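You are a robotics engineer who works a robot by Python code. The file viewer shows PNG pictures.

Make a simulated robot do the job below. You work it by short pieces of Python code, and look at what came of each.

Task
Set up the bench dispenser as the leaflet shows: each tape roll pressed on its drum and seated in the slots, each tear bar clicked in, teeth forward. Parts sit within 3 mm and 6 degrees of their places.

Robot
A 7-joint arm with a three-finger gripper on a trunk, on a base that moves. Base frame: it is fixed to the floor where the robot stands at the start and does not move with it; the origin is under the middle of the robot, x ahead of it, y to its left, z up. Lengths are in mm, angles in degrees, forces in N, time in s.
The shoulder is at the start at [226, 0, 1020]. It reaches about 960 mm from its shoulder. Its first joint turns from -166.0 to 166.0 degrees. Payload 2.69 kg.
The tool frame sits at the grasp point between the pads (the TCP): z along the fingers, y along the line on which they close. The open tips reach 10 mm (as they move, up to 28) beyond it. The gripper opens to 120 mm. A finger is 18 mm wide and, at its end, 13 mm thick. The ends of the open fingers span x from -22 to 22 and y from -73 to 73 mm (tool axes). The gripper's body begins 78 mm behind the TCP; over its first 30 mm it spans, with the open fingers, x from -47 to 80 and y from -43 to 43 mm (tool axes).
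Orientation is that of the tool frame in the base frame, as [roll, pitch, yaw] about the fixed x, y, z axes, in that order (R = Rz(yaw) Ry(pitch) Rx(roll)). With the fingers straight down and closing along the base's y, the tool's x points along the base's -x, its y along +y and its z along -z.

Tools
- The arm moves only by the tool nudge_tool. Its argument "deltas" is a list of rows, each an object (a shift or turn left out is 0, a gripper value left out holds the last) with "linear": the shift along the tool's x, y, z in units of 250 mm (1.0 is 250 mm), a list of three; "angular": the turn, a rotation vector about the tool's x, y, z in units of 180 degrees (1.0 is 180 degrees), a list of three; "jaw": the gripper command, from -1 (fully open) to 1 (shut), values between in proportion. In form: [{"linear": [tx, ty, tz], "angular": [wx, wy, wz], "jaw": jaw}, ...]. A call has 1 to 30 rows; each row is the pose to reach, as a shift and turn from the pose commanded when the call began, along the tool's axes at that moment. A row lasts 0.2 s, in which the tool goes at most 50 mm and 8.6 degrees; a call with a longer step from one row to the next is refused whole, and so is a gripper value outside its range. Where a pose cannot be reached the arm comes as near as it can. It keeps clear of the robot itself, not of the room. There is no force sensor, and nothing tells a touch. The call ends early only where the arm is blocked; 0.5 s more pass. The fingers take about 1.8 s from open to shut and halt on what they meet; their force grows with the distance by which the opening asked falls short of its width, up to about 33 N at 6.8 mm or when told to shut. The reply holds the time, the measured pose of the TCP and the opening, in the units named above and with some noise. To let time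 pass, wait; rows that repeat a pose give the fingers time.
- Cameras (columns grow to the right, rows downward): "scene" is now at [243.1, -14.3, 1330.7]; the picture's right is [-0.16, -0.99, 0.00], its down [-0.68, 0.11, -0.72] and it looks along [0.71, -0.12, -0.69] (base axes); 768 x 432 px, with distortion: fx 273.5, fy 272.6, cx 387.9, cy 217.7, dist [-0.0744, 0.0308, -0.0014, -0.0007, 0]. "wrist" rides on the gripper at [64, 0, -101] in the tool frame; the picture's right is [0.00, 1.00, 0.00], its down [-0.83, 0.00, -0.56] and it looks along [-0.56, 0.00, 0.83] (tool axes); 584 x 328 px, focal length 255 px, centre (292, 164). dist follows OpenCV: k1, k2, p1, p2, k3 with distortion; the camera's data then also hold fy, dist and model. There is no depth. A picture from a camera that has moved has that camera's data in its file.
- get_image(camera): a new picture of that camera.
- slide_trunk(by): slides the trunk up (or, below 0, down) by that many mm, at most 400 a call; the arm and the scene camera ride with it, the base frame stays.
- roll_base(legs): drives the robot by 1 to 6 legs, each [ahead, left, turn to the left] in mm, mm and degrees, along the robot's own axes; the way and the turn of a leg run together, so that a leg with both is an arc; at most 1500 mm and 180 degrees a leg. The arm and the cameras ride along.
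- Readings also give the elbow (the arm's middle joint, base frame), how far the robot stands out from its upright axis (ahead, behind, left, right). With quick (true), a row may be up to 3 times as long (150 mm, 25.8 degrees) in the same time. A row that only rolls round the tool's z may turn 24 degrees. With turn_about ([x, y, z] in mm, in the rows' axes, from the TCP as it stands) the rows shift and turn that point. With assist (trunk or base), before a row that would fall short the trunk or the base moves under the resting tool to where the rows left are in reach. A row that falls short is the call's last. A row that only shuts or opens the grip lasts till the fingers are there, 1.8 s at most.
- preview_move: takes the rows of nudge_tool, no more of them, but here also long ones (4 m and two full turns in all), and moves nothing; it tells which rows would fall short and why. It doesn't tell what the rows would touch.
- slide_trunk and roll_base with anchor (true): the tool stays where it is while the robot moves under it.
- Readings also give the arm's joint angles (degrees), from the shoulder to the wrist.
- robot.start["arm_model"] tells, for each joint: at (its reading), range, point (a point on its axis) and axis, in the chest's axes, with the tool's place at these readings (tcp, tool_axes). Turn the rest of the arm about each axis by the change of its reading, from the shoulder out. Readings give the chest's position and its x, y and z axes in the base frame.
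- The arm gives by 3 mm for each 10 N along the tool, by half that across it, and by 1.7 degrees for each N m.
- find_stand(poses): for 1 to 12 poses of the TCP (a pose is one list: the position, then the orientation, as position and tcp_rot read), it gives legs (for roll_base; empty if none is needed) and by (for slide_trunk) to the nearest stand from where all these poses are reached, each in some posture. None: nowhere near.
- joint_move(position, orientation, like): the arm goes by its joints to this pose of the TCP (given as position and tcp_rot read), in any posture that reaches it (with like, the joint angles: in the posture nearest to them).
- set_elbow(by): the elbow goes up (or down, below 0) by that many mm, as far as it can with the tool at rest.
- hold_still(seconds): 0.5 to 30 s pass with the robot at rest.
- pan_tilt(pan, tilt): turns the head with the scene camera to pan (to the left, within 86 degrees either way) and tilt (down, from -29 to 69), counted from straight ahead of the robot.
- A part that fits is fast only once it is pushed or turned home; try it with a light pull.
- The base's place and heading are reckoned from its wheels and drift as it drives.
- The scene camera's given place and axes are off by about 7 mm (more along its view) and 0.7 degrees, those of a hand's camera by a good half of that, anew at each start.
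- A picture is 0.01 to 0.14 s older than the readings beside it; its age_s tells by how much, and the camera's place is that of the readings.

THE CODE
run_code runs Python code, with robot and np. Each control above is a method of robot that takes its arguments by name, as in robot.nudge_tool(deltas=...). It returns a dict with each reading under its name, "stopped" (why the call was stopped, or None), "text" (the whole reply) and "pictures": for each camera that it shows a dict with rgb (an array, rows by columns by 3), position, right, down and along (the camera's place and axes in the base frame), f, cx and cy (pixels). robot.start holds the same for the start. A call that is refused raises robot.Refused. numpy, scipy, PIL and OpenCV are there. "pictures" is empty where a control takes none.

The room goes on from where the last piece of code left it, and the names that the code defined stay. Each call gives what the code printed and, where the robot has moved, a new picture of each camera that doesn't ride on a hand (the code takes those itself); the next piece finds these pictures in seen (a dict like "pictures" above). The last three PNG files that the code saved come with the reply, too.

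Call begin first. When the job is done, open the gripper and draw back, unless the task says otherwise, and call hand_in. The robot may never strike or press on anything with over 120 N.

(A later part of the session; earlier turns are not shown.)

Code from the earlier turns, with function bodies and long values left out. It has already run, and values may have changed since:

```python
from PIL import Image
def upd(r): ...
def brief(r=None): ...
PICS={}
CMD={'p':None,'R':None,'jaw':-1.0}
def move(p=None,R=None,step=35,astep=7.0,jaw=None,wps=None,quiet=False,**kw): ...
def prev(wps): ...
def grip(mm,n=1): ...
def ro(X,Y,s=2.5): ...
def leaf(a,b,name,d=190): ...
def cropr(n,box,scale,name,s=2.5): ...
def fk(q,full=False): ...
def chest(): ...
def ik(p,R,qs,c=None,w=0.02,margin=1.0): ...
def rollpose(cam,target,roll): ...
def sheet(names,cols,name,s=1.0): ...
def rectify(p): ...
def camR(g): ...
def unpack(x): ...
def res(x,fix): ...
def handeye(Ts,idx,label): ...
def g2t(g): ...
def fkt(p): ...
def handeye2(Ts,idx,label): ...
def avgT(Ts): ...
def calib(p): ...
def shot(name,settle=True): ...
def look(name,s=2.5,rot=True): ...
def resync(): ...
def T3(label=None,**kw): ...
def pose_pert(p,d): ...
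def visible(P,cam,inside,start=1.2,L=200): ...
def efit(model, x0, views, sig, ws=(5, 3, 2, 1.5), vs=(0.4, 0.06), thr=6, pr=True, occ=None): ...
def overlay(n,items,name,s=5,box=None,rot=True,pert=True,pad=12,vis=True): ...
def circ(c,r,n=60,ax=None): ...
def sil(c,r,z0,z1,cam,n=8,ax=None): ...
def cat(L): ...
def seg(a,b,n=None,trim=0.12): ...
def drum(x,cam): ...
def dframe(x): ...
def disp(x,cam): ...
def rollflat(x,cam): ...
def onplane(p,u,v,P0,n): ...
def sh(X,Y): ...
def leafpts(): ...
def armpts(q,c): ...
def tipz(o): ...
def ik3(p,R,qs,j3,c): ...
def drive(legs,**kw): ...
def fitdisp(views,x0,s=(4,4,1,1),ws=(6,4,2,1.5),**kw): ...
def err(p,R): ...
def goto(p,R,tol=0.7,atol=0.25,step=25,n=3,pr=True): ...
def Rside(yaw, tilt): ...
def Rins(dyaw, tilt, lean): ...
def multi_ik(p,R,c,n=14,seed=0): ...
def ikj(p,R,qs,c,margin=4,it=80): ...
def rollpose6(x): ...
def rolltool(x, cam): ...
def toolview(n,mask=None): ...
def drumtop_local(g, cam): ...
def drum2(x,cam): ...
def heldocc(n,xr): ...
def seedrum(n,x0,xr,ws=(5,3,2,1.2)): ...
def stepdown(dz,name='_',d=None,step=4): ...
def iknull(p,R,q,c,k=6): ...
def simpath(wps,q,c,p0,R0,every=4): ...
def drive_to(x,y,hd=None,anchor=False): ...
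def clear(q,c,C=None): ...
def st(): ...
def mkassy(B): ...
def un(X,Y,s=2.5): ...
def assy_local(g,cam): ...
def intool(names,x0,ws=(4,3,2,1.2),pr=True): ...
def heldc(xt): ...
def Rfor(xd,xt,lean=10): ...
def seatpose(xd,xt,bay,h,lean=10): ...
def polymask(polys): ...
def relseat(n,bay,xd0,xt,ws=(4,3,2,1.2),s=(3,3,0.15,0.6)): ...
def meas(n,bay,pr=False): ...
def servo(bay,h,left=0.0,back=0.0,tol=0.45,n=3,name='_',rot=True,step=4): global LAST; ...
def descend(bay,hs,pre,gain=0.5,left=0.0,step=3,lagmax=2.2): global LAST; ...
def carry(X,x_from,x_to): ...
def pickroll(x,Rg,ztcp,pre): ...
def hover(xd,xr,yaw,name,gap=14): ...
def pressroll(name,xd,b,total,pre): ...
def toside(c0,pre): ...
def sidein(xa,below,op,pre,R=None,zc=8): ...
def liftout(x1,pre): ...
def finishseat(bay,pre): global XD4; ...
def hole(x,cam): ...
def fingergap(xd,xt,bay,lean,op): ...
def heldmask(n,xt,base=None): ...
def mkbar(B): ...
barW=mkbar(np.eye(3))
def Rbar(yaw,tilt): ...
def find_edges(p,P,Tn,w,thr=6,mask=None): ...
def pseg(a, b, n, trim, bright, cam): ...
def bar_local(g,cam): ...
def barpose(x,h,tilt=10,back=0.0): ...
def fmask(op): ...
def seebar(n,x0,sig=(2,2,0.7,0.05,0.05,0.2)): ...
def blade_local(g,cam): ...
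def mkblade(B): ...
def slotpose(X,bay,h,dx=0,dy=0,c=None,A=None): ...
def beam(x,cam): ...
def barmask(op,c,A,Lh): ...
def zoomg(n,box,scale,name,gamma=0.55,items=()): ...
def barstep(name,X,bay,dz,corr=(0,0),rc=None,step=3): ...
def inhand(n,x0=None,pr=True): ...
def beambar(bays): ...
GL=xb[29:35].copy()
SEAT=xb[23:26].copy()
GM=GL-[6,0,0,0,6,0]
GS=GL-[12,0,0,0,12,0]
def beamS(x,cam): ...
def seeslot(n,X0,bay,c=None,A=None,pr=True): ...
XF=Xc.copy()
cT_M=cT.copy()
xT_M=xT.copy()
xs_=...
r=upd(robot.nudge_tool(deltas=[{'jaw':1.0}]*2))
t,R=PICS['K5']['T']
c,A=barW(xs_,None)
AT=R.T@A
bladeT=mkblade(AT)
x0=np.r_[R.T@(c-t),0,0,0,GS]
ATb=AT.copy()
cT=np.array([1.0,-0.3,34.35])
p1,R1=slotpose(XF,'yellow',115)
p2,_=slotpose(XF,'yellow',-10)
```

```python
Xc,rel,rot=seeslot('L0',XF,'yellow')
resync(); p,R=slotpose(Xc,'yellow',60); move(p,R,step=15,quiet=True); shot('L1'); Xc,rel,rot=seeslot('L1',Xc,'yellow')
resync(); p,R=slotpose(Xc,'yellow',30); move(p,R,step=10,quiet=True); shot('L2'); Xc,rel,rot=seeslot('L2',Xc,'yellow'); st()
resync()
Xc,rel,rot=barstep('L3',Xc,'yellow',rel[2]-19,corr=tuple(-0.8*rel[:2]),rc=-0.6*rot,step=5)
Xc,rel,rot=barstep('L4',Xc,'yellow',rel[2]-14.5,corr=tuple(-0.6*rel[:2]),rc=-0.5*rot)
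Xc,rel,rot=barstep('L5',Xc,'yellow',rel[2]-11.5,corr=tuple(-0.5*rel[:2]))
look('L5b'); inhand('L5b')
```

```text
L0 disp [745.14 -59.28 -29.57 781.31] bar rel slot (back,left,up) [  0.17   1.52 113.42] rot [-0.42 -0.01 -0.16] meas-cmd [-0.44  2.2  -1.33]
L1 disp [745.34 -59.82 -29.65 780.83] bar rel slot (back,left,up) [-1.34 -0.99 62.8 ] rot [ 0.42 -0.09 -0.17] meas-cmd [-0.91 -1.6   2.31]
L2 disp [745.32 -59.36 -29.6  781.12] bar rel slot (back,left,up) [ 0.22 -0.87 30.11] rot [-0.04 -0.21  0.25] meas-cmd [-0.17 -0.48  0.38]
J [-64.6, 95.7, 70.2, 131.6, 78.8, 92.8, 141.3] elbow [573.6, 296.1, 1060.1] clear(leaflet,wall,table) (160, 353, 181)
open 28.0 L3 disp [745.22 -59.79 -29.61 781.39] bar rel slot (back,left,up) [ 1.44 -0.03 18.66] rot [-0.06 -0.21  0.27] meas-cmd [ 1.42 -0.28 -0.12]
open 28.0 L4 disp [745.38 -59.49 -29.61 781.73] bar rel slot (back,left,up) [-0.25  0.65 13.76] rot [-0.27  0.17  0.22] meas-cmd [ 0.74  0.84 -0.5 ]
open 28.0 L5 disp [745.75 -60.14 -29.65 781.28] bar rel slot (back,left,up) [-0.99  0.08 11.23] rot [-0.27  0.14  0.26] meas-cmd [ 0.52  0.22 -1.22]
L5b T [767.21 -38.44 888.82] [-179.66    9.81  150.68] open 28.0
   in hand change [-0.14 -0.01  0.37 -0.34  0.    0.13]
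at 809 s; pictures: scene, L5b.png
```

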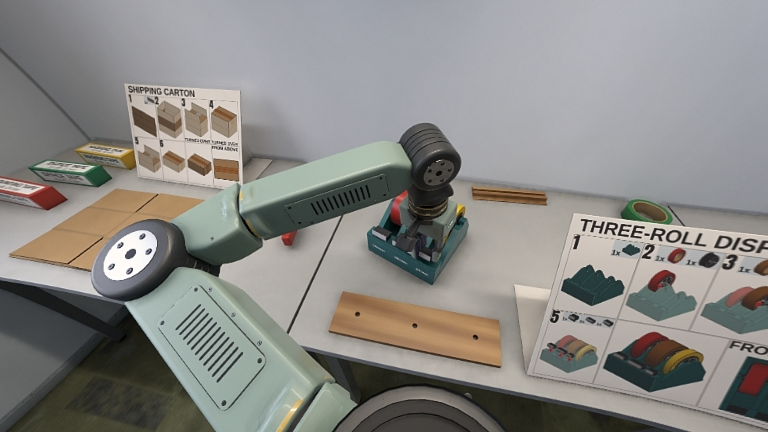

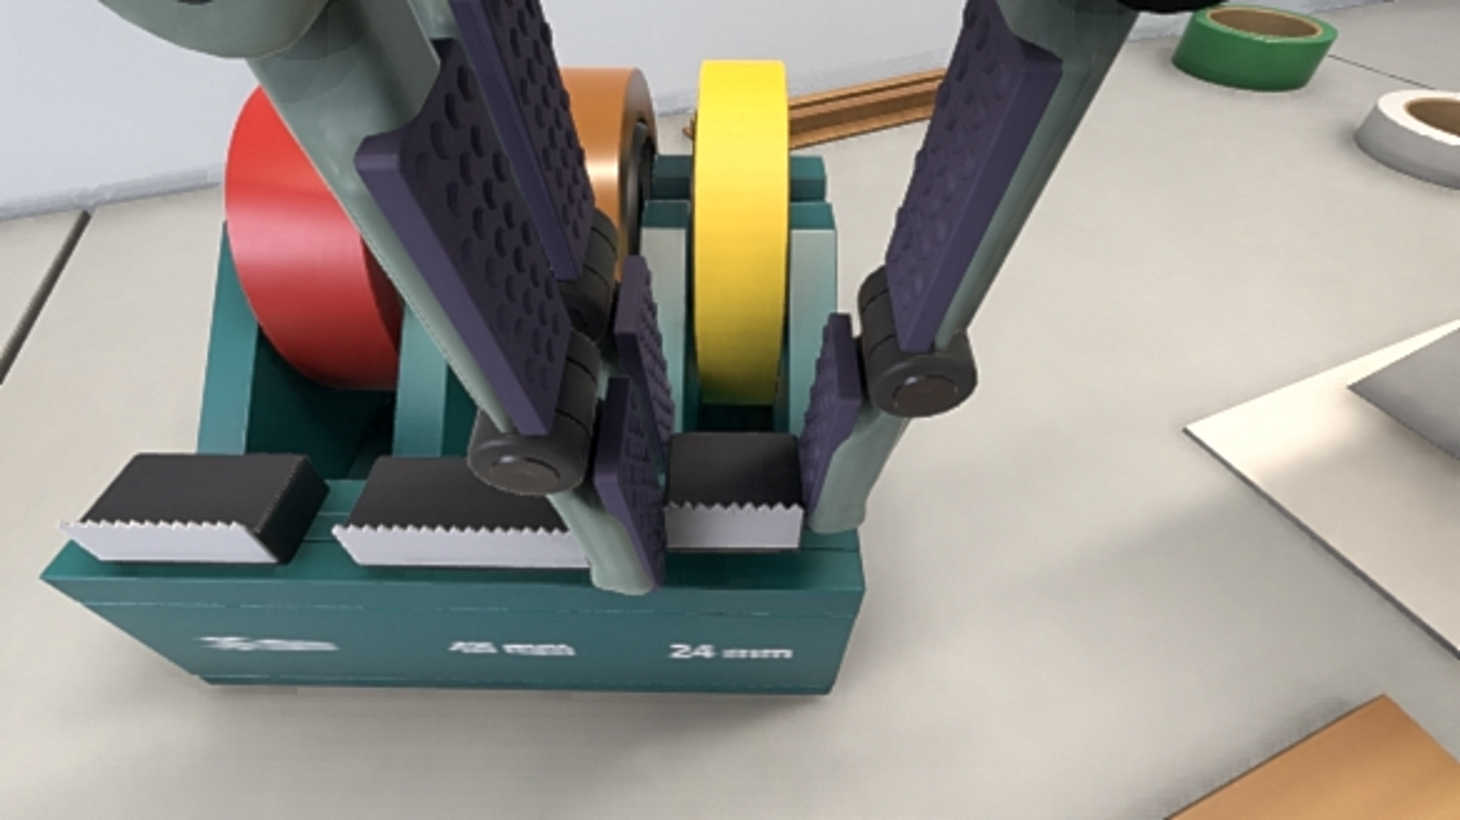

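```python
Xc,rel,rot=barstep('L6',Xc,'yellow',0.5,corr=(0.8,0))
for i in range(4):
    h0=rel[2]
    Xc,rel,rot=barstep(f'L{7+i}',Xc,'yellow',2.6,corr=tuple(-0.3*rel[:2]))
    if h0-rel[2]<1.0: print('held'); break
inhand(f'L{7+i}')
```

```text
open 28.0 L6 disp [745.55 -59.66 -29.55 781.59] bar rel slot (back,left,up) [-0.23  0.63 10.24] rot [-0.25  0.14  0.22] meas-cmd [ 0.03  1.1  -1.39]
open 28.0 L7 disp [745.51 -58.85 -29.6  781.42] bar rel slot (back,left,up) [0.15 0.35 7.83] rot [-0.28  0.21  0.23] meas-cmd [-0.04  1.7  -1.37]
open 28.0 L8 disp [745.24 -59.13 -29.57 780.96] bar rel slot (back,left,up) [0.15 0.35 4.81] rot [-0.31  0.23  0.22] meas-cmd [-0.09  1.45 -2.24]
open 28.0 L9 disp [745.7  -59.65 -29.58 781.69] bar rel slot (back,left,up) [0.14 0.23 2.31] rot [-0.25  0.2   0.25] meas-cmd [ 0.59  1.16 -1.42]
open 28.0 L10 disp [745.21 -59.59 -29.65 781.33] bar rel slot (back,left,up) [ 0.47 -0.29 -0.07] rot [-0.24  0.18  0.22] meas-cmd [ 0.53  0.51 -1.56]
   in hand change [-0.06 -0.06  0.21 -0.38  0.    0.1 ]
at 815 s; pictures: scene
```

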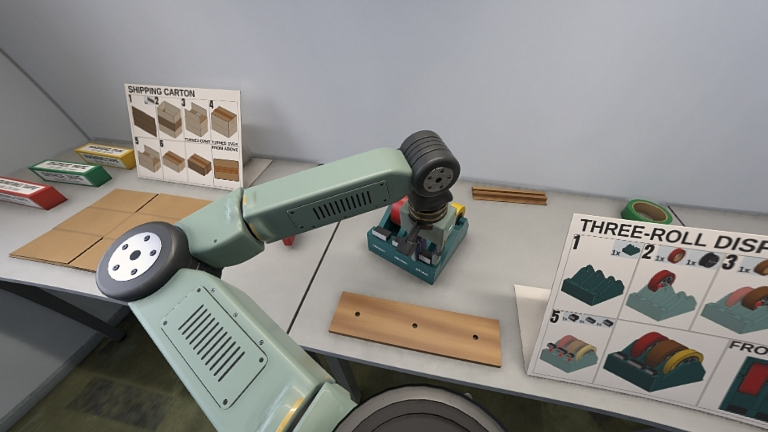

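```python
for i,dz in enumerate((2.5,3,3)):
    Xc,rel,rot=barstep(f'L1{1+i}',Xc,'yellow',dz,corr=(-0.15,0))
inhand('L13'); look('L14')
```

```text
open 28.0 L11 disp [745.28 -59.06 -29.56 780.79] bar rel slot (back,left,up) [ 0.23 -0.22  0.07] rot [-0.1   0.01  0.2 ] meas-cmd [0.09 1.   0.53]
open 28.0 L12 disp [745.25 -59.14 -29.6  780.67] bar rel slot (back,left,up) [ 0.21 -0.25  0.1 ] rot [-0.06 -0.02  0.26] meas-cmd [0.23 0.86 3.43]
open 28.0 L13 disp [745.2  -59.15 -29.59 780.4 ] bar rel slot (back,left,up) [ 0.23 -0.25  0.03] rot [-0.05 -0.14  0.32] meas-cmd [0.29 0.81 6.08]
   in hand change [-0.12 -0.03  0.35 -0.43  0.    0.13]
L14 T [767.3  -38.56 876.77] [-179.99   10.03  150.72] open 28.0
at 818 s; pictures: scene, L14.png
```

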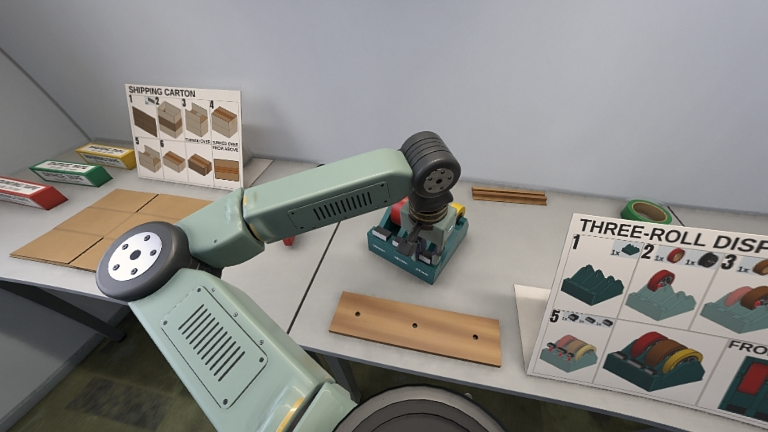

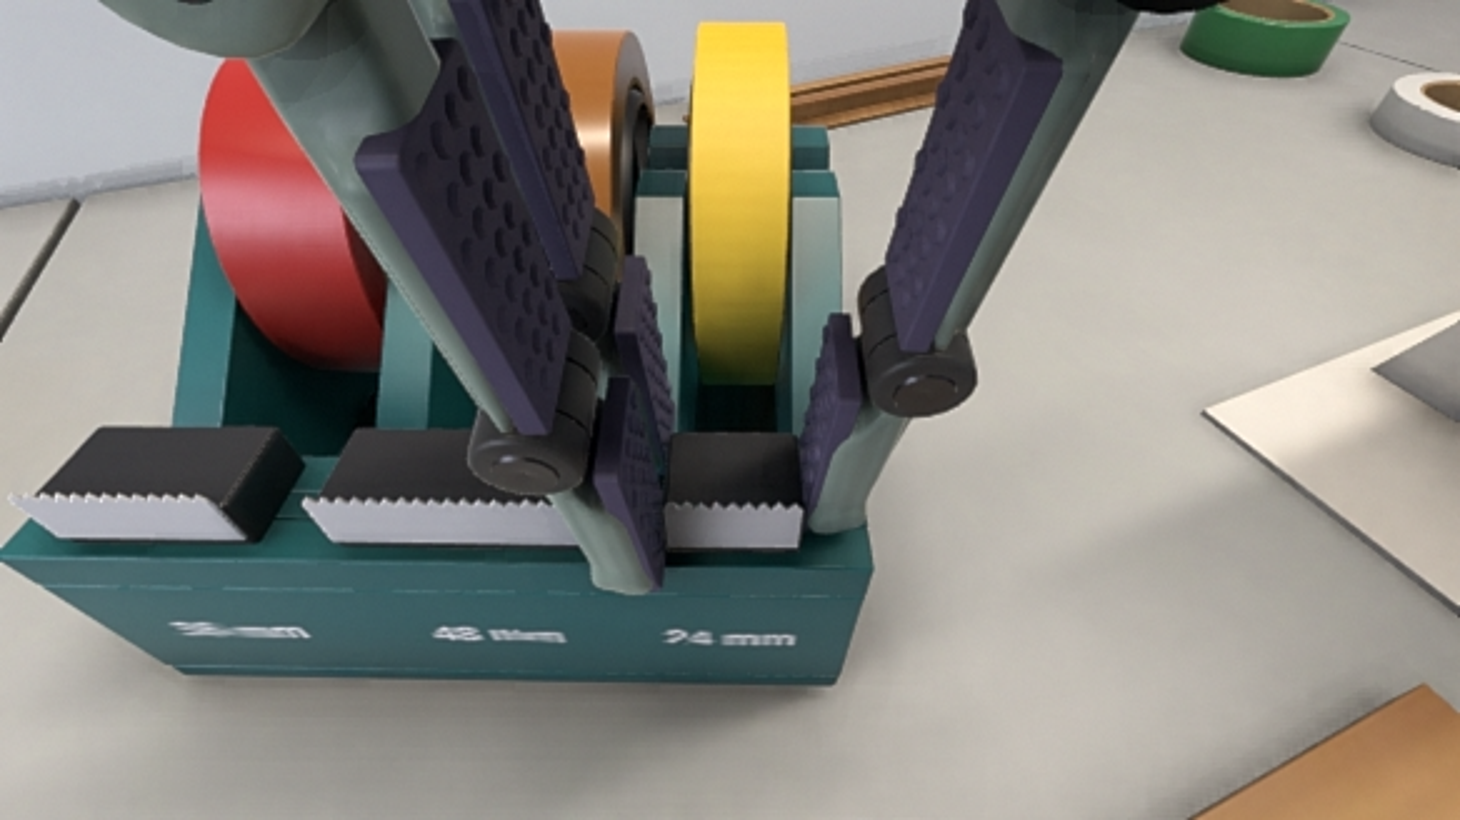

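```python
Xc,rel,rot=barstep('M0',Xc,'yellow',-8.0)
Xc,rel,rot=barstep('M1',Xc,'yellow',-1.6)
```

```text
open 28.0 M0 disp [745.59 -59.21 -29.55 780.79] bar rel slot (back,left,up) [ 0.18 -0.32  0.07] rot [-0.08  0.09  0.38] meas-cmd [ 0.73  0.9  -1.47]
open 28.0 M1 disp [745.34 -59.46 -29.52 780.77] bar rel slot (back,left,up) [ 0.16 -0.28  0.08] rot [-0.13  0.15  0.33] meas-cmd [ 0.63  0.64 -3.07]
at 820 s; pictures: scene
```

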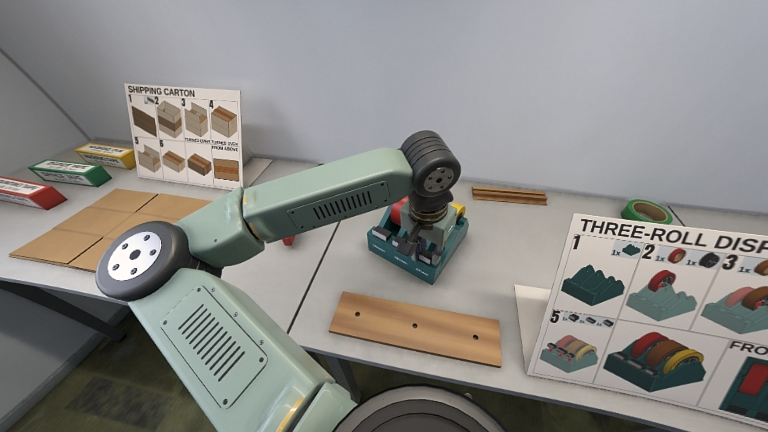

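```python
Xc,rel,rot=barstep('M2',Xc,'yellow',-0.6)
if rel[2]<0.5:
    Xc,rel,rot=barstep('M3',Xc,'yellow',2.3,corr=(0,-0.1))
```

```text
open 28.0 M2 disp [744.85 -59.57 -29.55 780.58] bar rel slot (back,left,up) [ 0.09 -0.25  0.05] rot [-0.23  0.18  0.24] meas-cmd [ 0.23  0.4  -3.89]
open 28.0 M3 disp [744.9  -59.42 -29.56 780.69] bar rel slot (back,left,up) [ 0.15 -0.31  0.02] rot [-0.22  0.26  0.25] meas-cmd [ 0.31  0.59 -1.51]
at 822 s; pictures: scene
```

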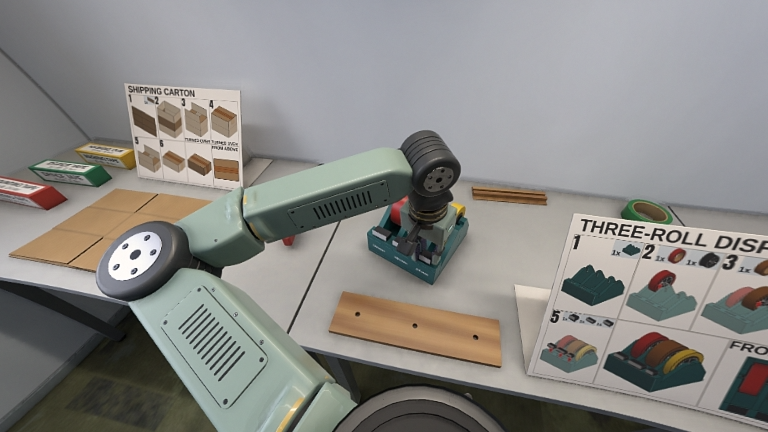

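```python
Xc,rel,rot=barstep('M4',Xc,'yellow',0.2,corr=(0,-0.8))
grip(32.3,3)
BM=barmask(33,cT+ATb@[0,0,1.5],ATb,16)
look('M5'); Xc,rel,rot=seeslot('M5',Xc,'yellow')
```

```text
open 28.0 M4 disp [744.9  -59.43 -29.55 780.77] bar rel slot (back,left,up) [ 0.14 -0.31 -0.02] rot [-0.23  0.25  0.24] meas-cmd [ 0.29  1.38 -1.27]
t 823.7 pos [767.1, -40.5, 875.6] rot [-179.7, 9.7, 150.2] open 32.4 J [-64.7, 93.7, 74.4, 132.9, 82.5, 91.0, 141.4] stop None
M5 T [767.22 -40.87 876.83] [-179.67    9.78  150.24] open 32.4
M5 disp [745.6  -59.64 -29.61 780.36] bar rel slot (back,left,up) [ 0.6  -2.42  0.18] rot [-0.26  0.16 -0.23] meas-cmd [ 1.44 -0.51 -1.48]
at 824 s; pictures: scene, M5.png
```

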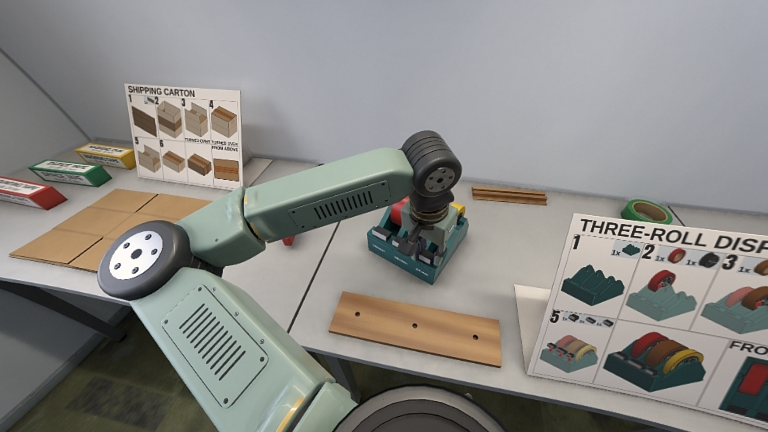

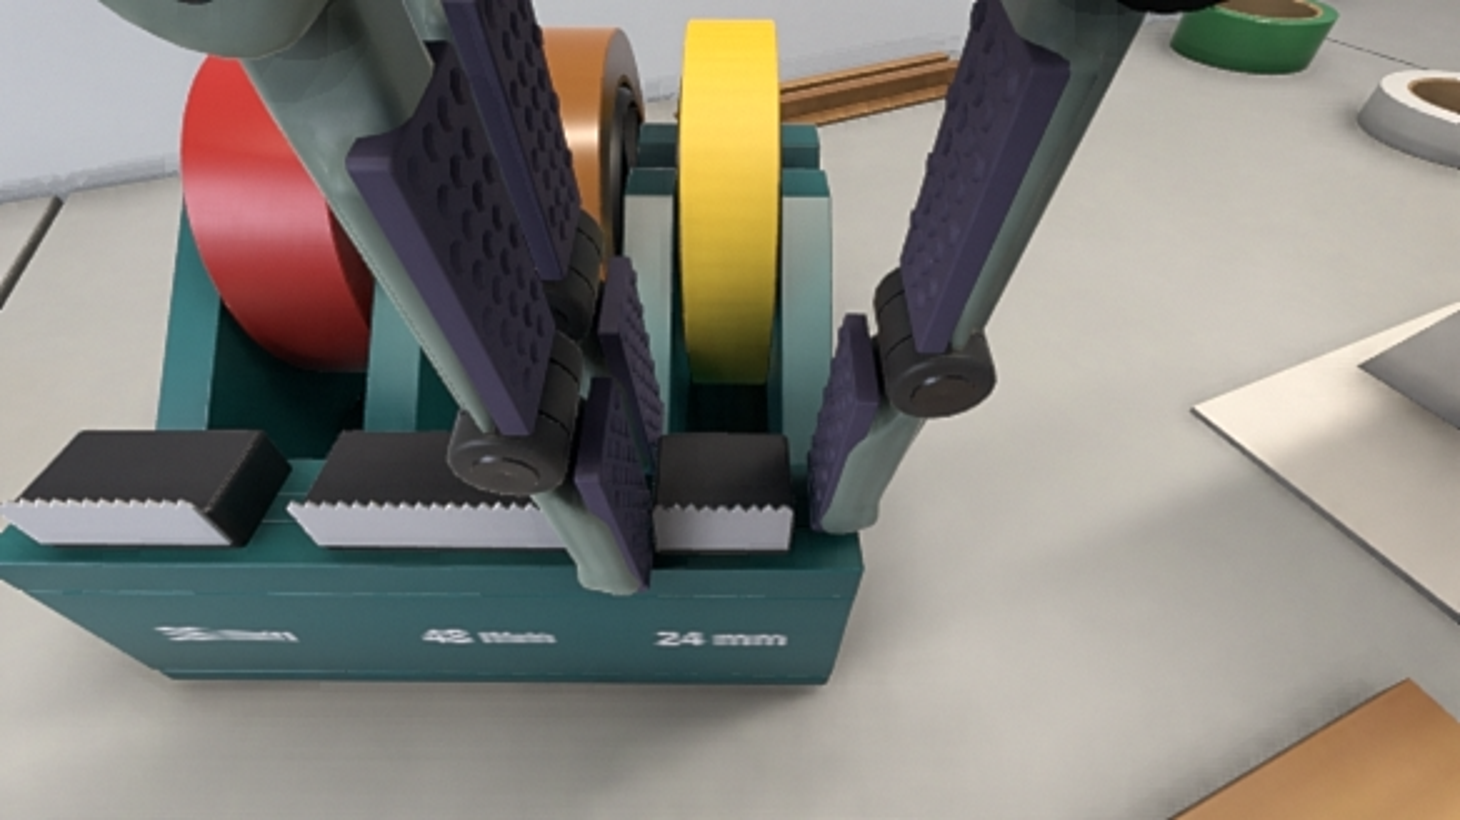

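```python
Xc,rel,rot=barstep('M6',Xc,'yellow',0,corr=(-0.3,1.5))
```

```text
open 32.1 M6 disp [745.12 -60.04 -29.54 780.78] bar rel slot (back,left,up) [ 0.14 -0.21  0.14] rot [-0.31  0.23 -0.28] meas-cmd [ 1.07 -0.34 -1.1 ]
at 825 s; pictures: scene
```

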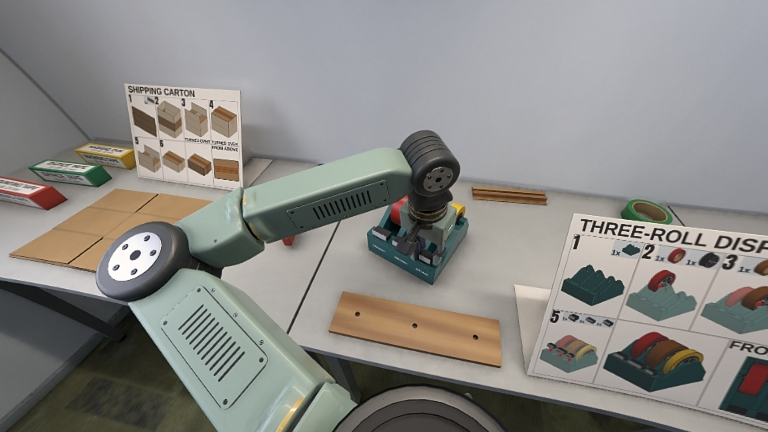

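```python
Xc,rel,rot=barstep('M7',Xc,'yellow',-3,corr=(0,-0.5*(rel[1]+0.6)))
Xc,rel,rot=barstep('M8',Xc,'yellow',-4,corr=(0,-0.5*(rel[1]+0.6)))
Xc,rel,rot=barstep('M9',Xc,'yellow',-5,corr=(0,-0.5*(rel[1]+0.6)))
move(CMD['p']+[0,0,35],step=8,quiet=True)
grip(118,3); resync()
O,Rd=dframe(Xc); p0=CMD['p'].copy(); look('N0')
move(p0+Rd@[0,56,-8],step=20,quiet=True); look('N1')
move(p0+Rd@[0,118,-8],step=20,quiet=True); look('N2'); st()
```

```text
open 32.1 M7 disp [745.6  -59.88 -29.63 781.16] bar rel slot (back,left,up) [ 0.26 -0.26  2.73] rot [-0.28  0.2  -0.23] meas-cmd [ 1.55  0.15 -1.13]
open 32.1 M8 disp [745.65 -59.73 -29.59 780.65] bar rel slot (back,left,up) [-1.2  -0.02  6.27] rot [-0.31  0.26 -0.25] meas-cmd [ 0.08  0.73 -2.09]
open 32.1 M9 disp [745.6  -59.73 -29.51 780.76] bar rel slot (back,left,up) [-1.75 -0.51 11.02] rot [-0.33  0.23 -0.3 ] meas-cmd [-0.57  0.54 -2.23]
t 832.7 pos [768.7, -39.5, 922.0] rot [-179.6, 9.8, 150.2] open 117.6 J [-64.1, 96.8, 68.2, 130.0, 76.2, 94.0, 142.1] stop None
N0 T [767.66 -39.59 922.73] [-179.6     9.72  150.26] open 117.6
N1 T [795.43  10.34 915.31] [-179.67    9.69  150.34] open 117.6
N2 T [823.07  63.33 916.59] [-179.67    9.69  150.27] open 117.6
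J [-71.6, 93.0, 70.5, 118.4, 80.5, 96.3, 162.1] elbow [536.7, 318.2, 1043.3] clear(leaflet,wall,table) (272, 308, 190)
at 837 s; pictures: scene, N0.png, N1.png, N2.png
```

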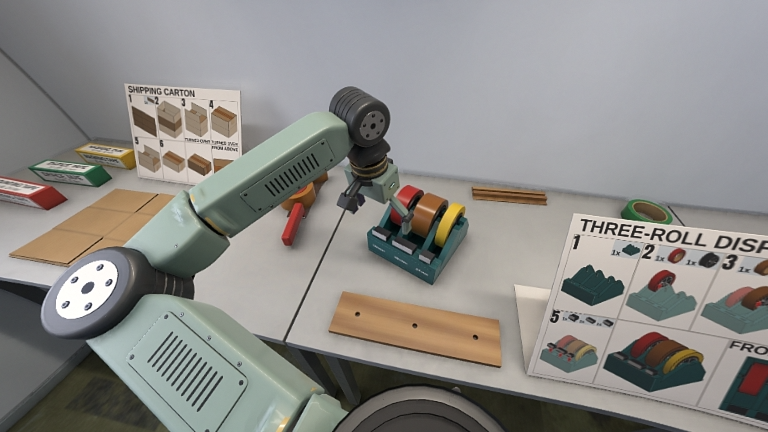

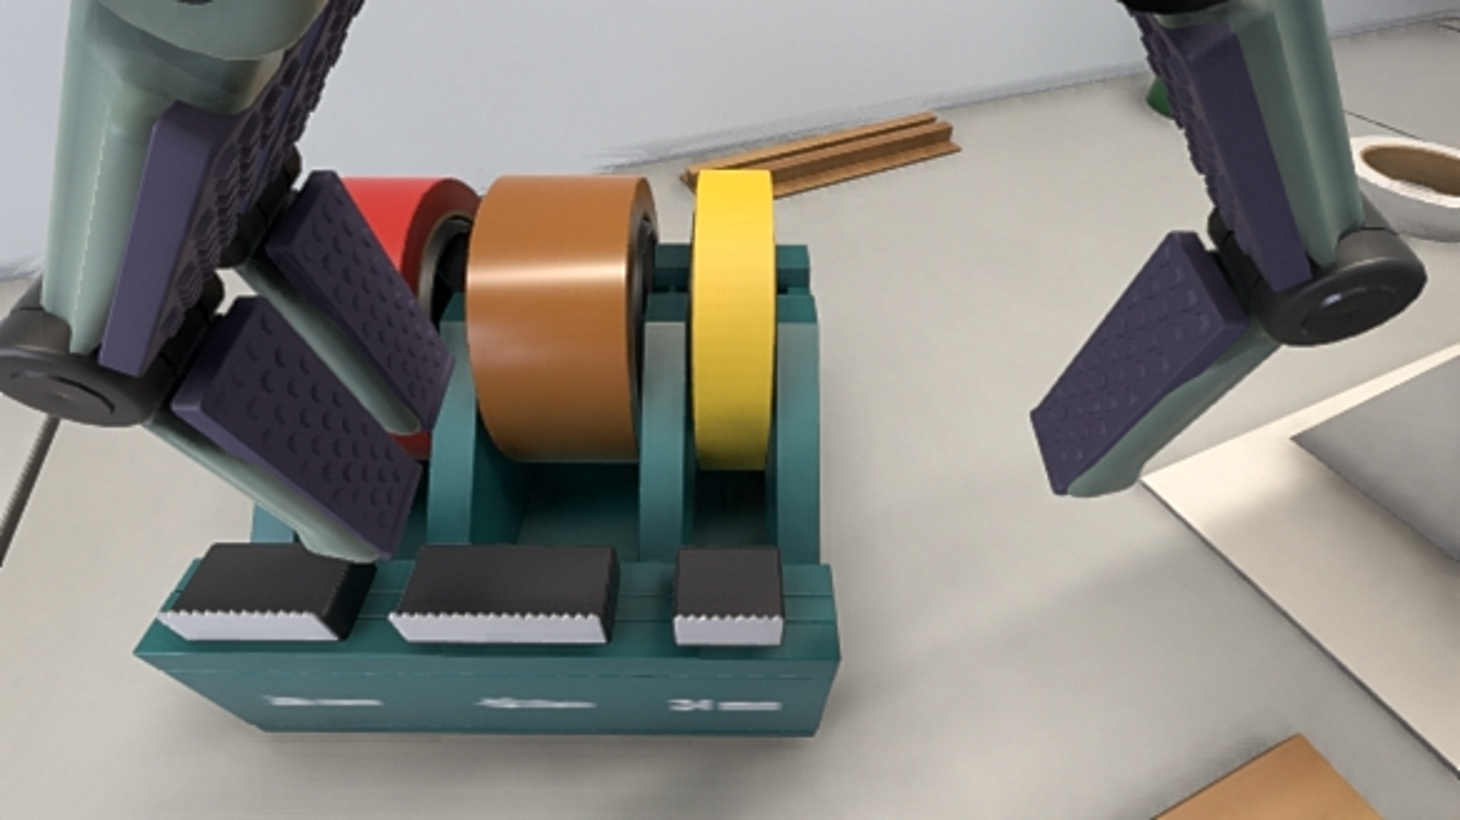

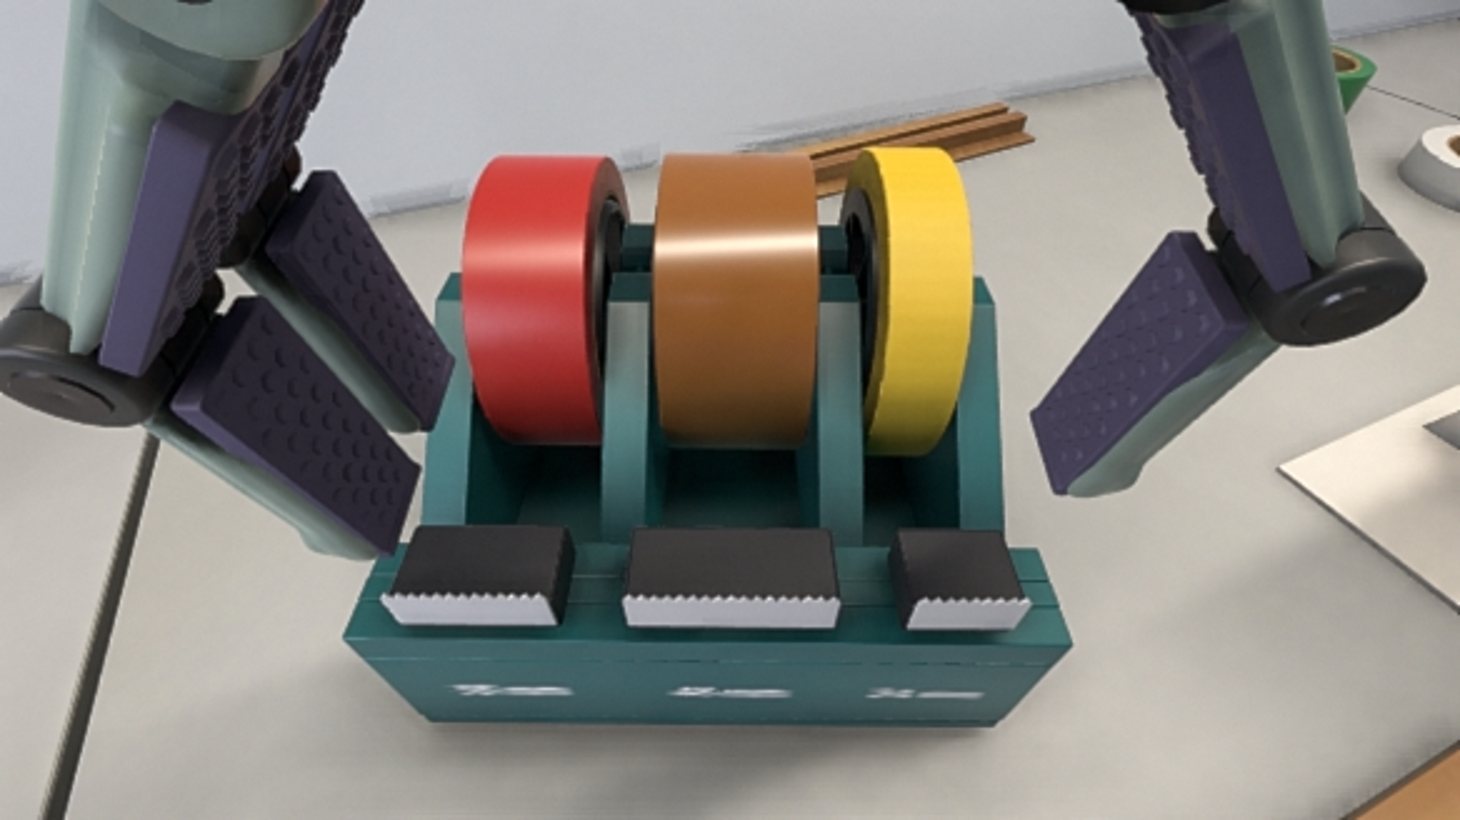

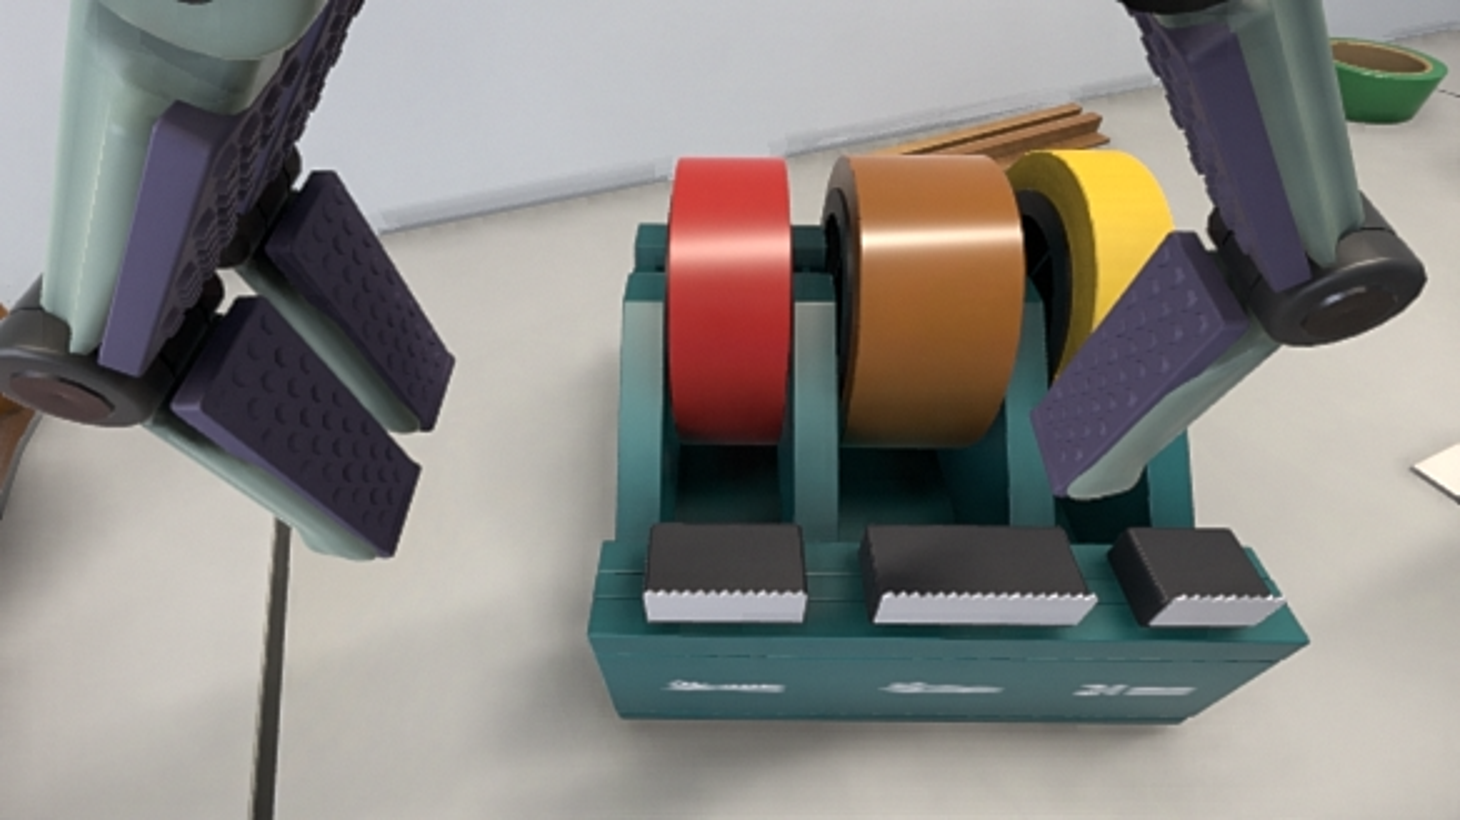

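```python
V=['N0','N1','N2']
for n in V: PICS[n]['mask']=fmask(PICS[n]['open'])
mb=beambar(['red','brown','yellow'])
x0=np.concatenate([Xc]+[np.r_[SEAT,0,0,0,g] for g in (GM,GL,GS)])
xb3,D=efit(mb,x0,V,[2,2,.5,1]+[0]*19+([2,2,2,1,1,1]+[0]*6)*3,ws=(3,2,1.3),thr=4,vs=(0.8,0.15),pr=False)
print(xb3[:4])
for i,b in enumerate(['red','brown','yellow']): print(b,xb3[23+12*i:29+12*i])
move(CMD['p']+Rd@[-10,-60,110],step=25,quiet=True); look('N3'); st()
r=robot.pan_tilt(pan=-35,tilt=40); upd(r)
im=robot.get_image(camera='scene')['pictures']['scene']['rgb']
Image.fromarray(im).resize((1536,864),Image.LANCZOS).save('leaf.png')
```

```text
[745.5  -59.82 -29.66 781.19]
red [-0.4   0.1   0.58 -0.32 -0.16  0.32]
brown [-0.5  -0.02  0.97 -0.2  -0.04 -0.08]
yellow [-0.3  -0.11  0.71 -0.1   0.14 -0.03]
N3 T [ 785.83   16.32 1023.73] [-179.81    9.8   150.38] open 117.6
J [-68.1, 103.1, 58.2, 117.4, 66.6, 101.7, 153.5] elbow [546.9, 300.0, 1112.7] clear(leaflet,wall,table) (233, 339, 227)
at 840 s; pictures: scene, N3.png, leaf.png
```

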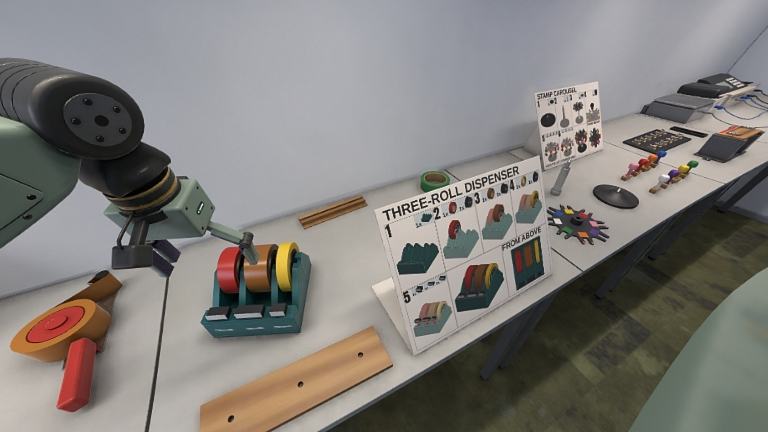

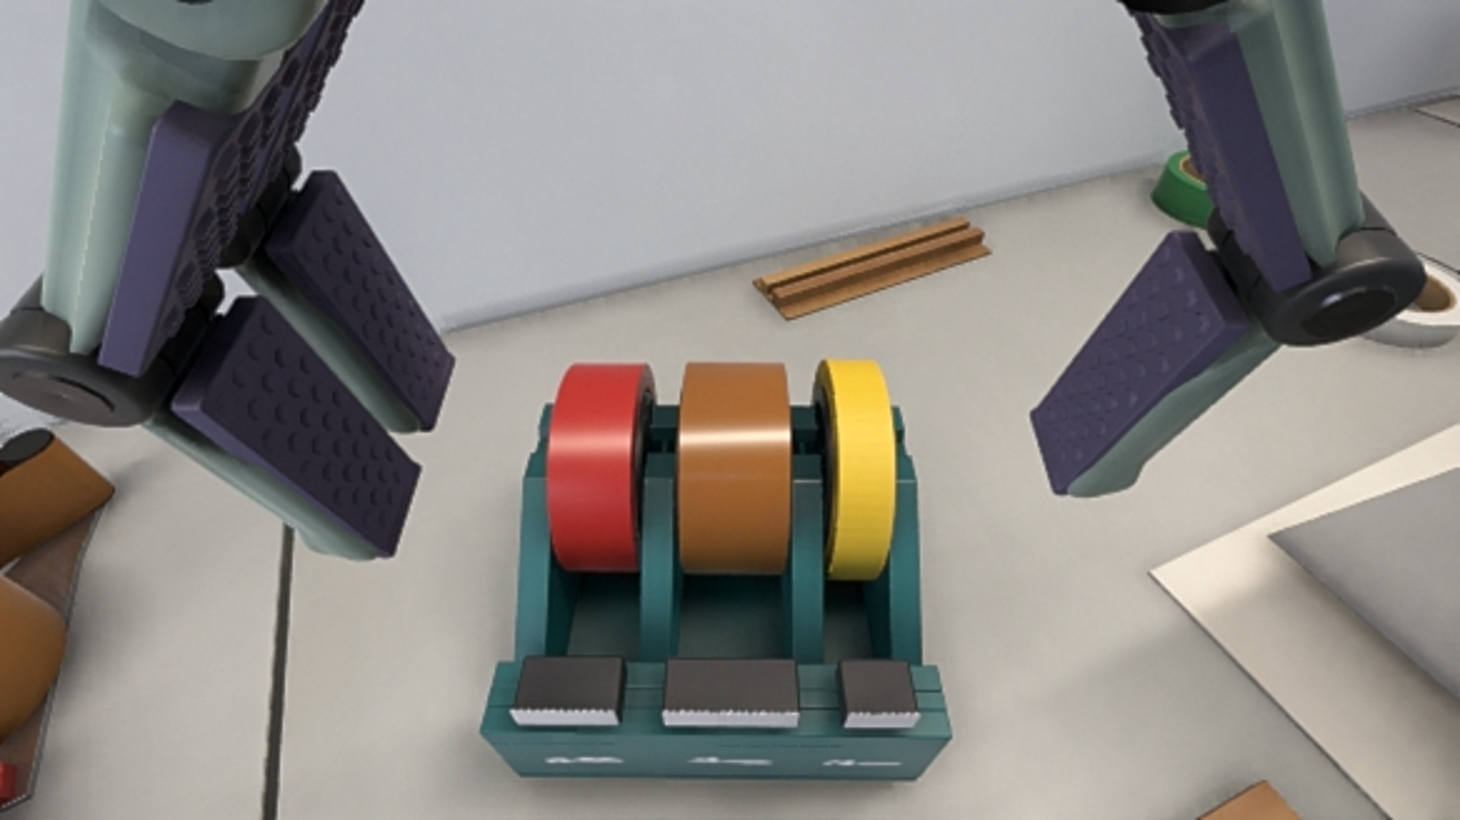

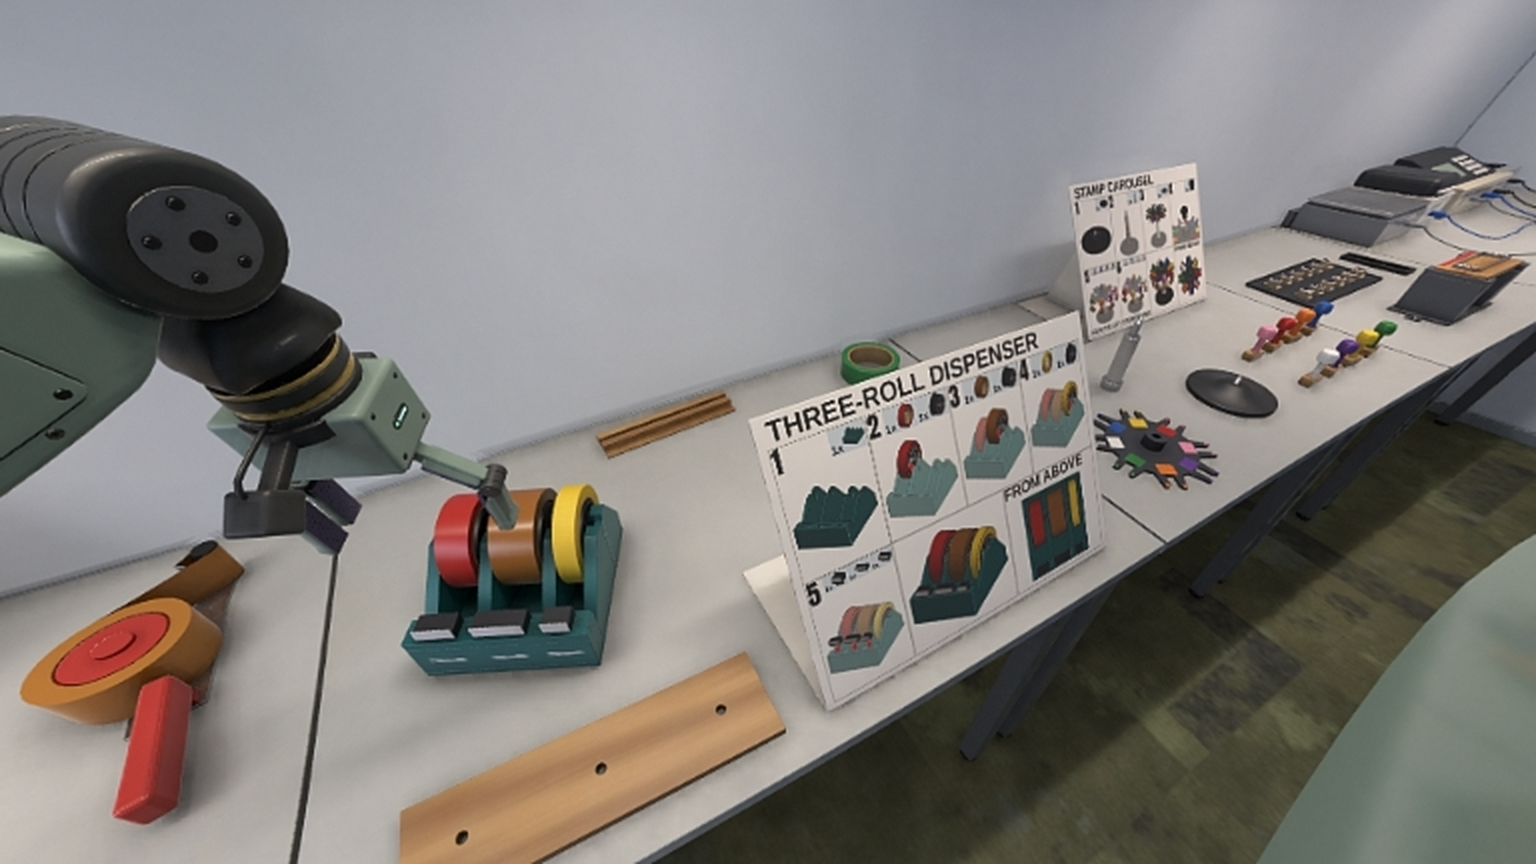

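```python
move(CMD['p']+[0,20,60],step=25,jaw=-1.0); st()
drive_to(80,-19)
upd(robot.pan_tilt(pan=-10,tilt=42))
robot.hold_still(seconds=2)
look('Z0'); st()
```

```text
t 841.4 pos [784.8, 35.4, 1087.5] rot [-179.7, 9.9, 150.3] open 117.6 J [-68.1, 106.9, 52.7, 109.4, 62.4, 107.6, 157.3] stop None
J [-68.1, 106.9, 52.7, 109.4, 62.4, 107.6, 157.3] elbow [540.4, 291.0, 1139.5] clear(leaflet,wall,table) (275, 343, 227)
base [86.4, -14.1, 0.8] None [702.1, 35.2, 1085.2] [-179.8, 9.8, 150.3]
Z0 T [ 701.65   35.62 1085.66] [-179.8     9.79  150.3 ] open 117.6
J [-68.1, 106.9, 52.8, 109.5, 62.5, 107.6, 157.3] elbow [461.1, 294.6, 1139.7] clear(leaflet,wall,table) (273, 426, 284)
at 847 s; pictures: scene, Z0.png
```

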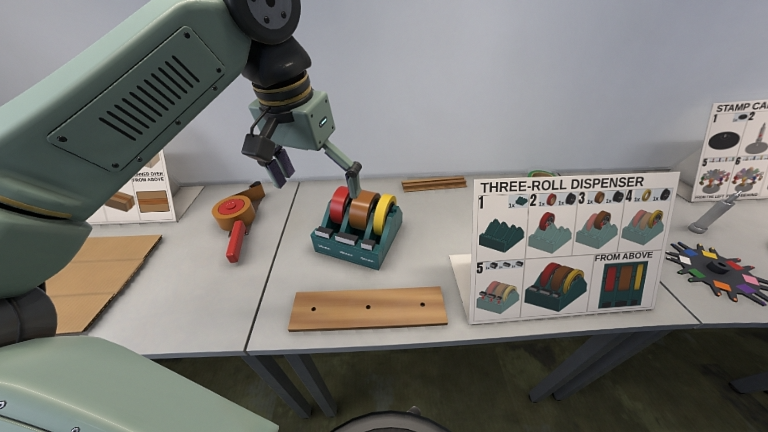

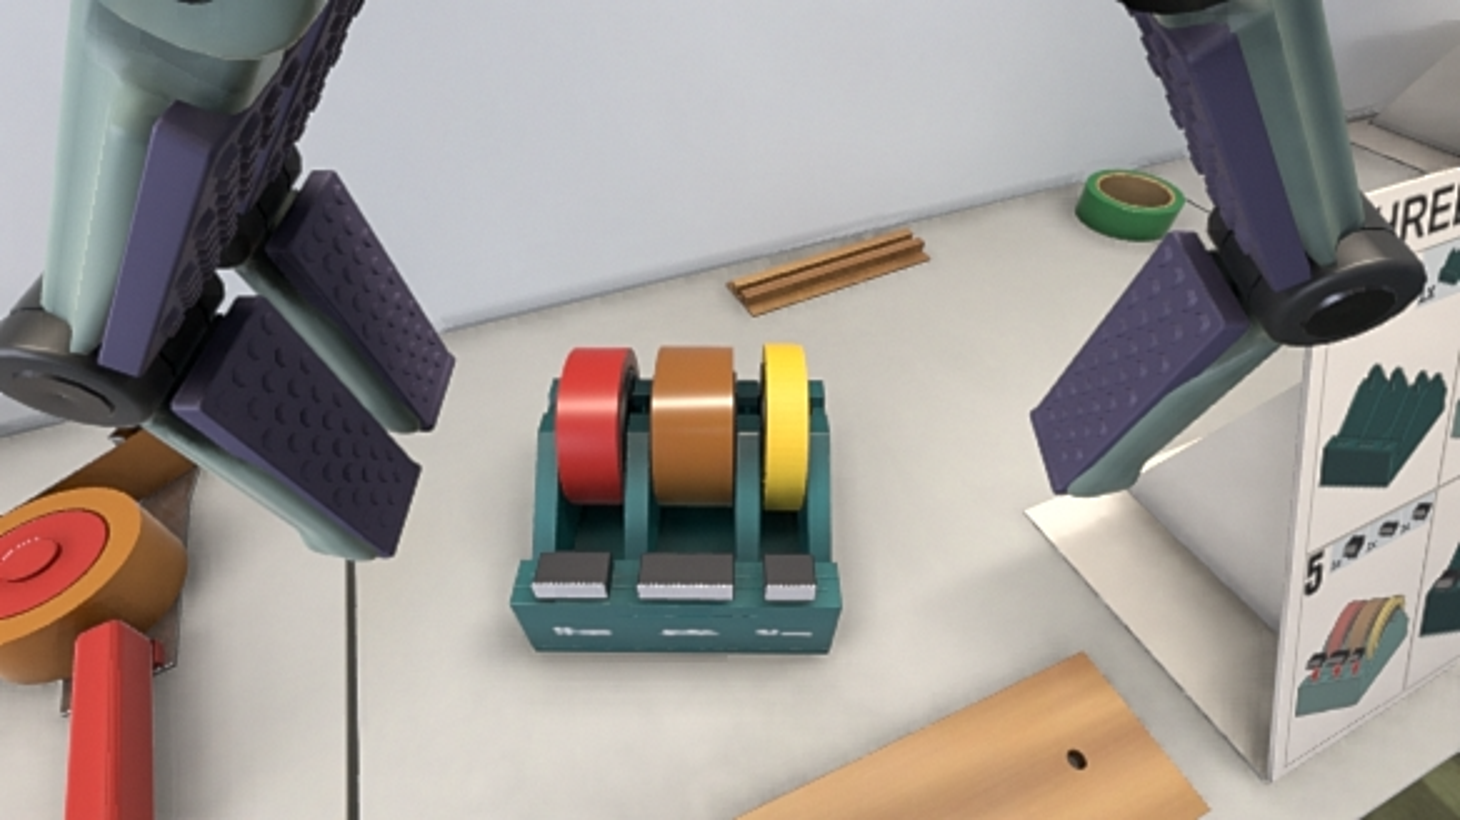

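Request:
hand_in()

```text
Handed in.
```

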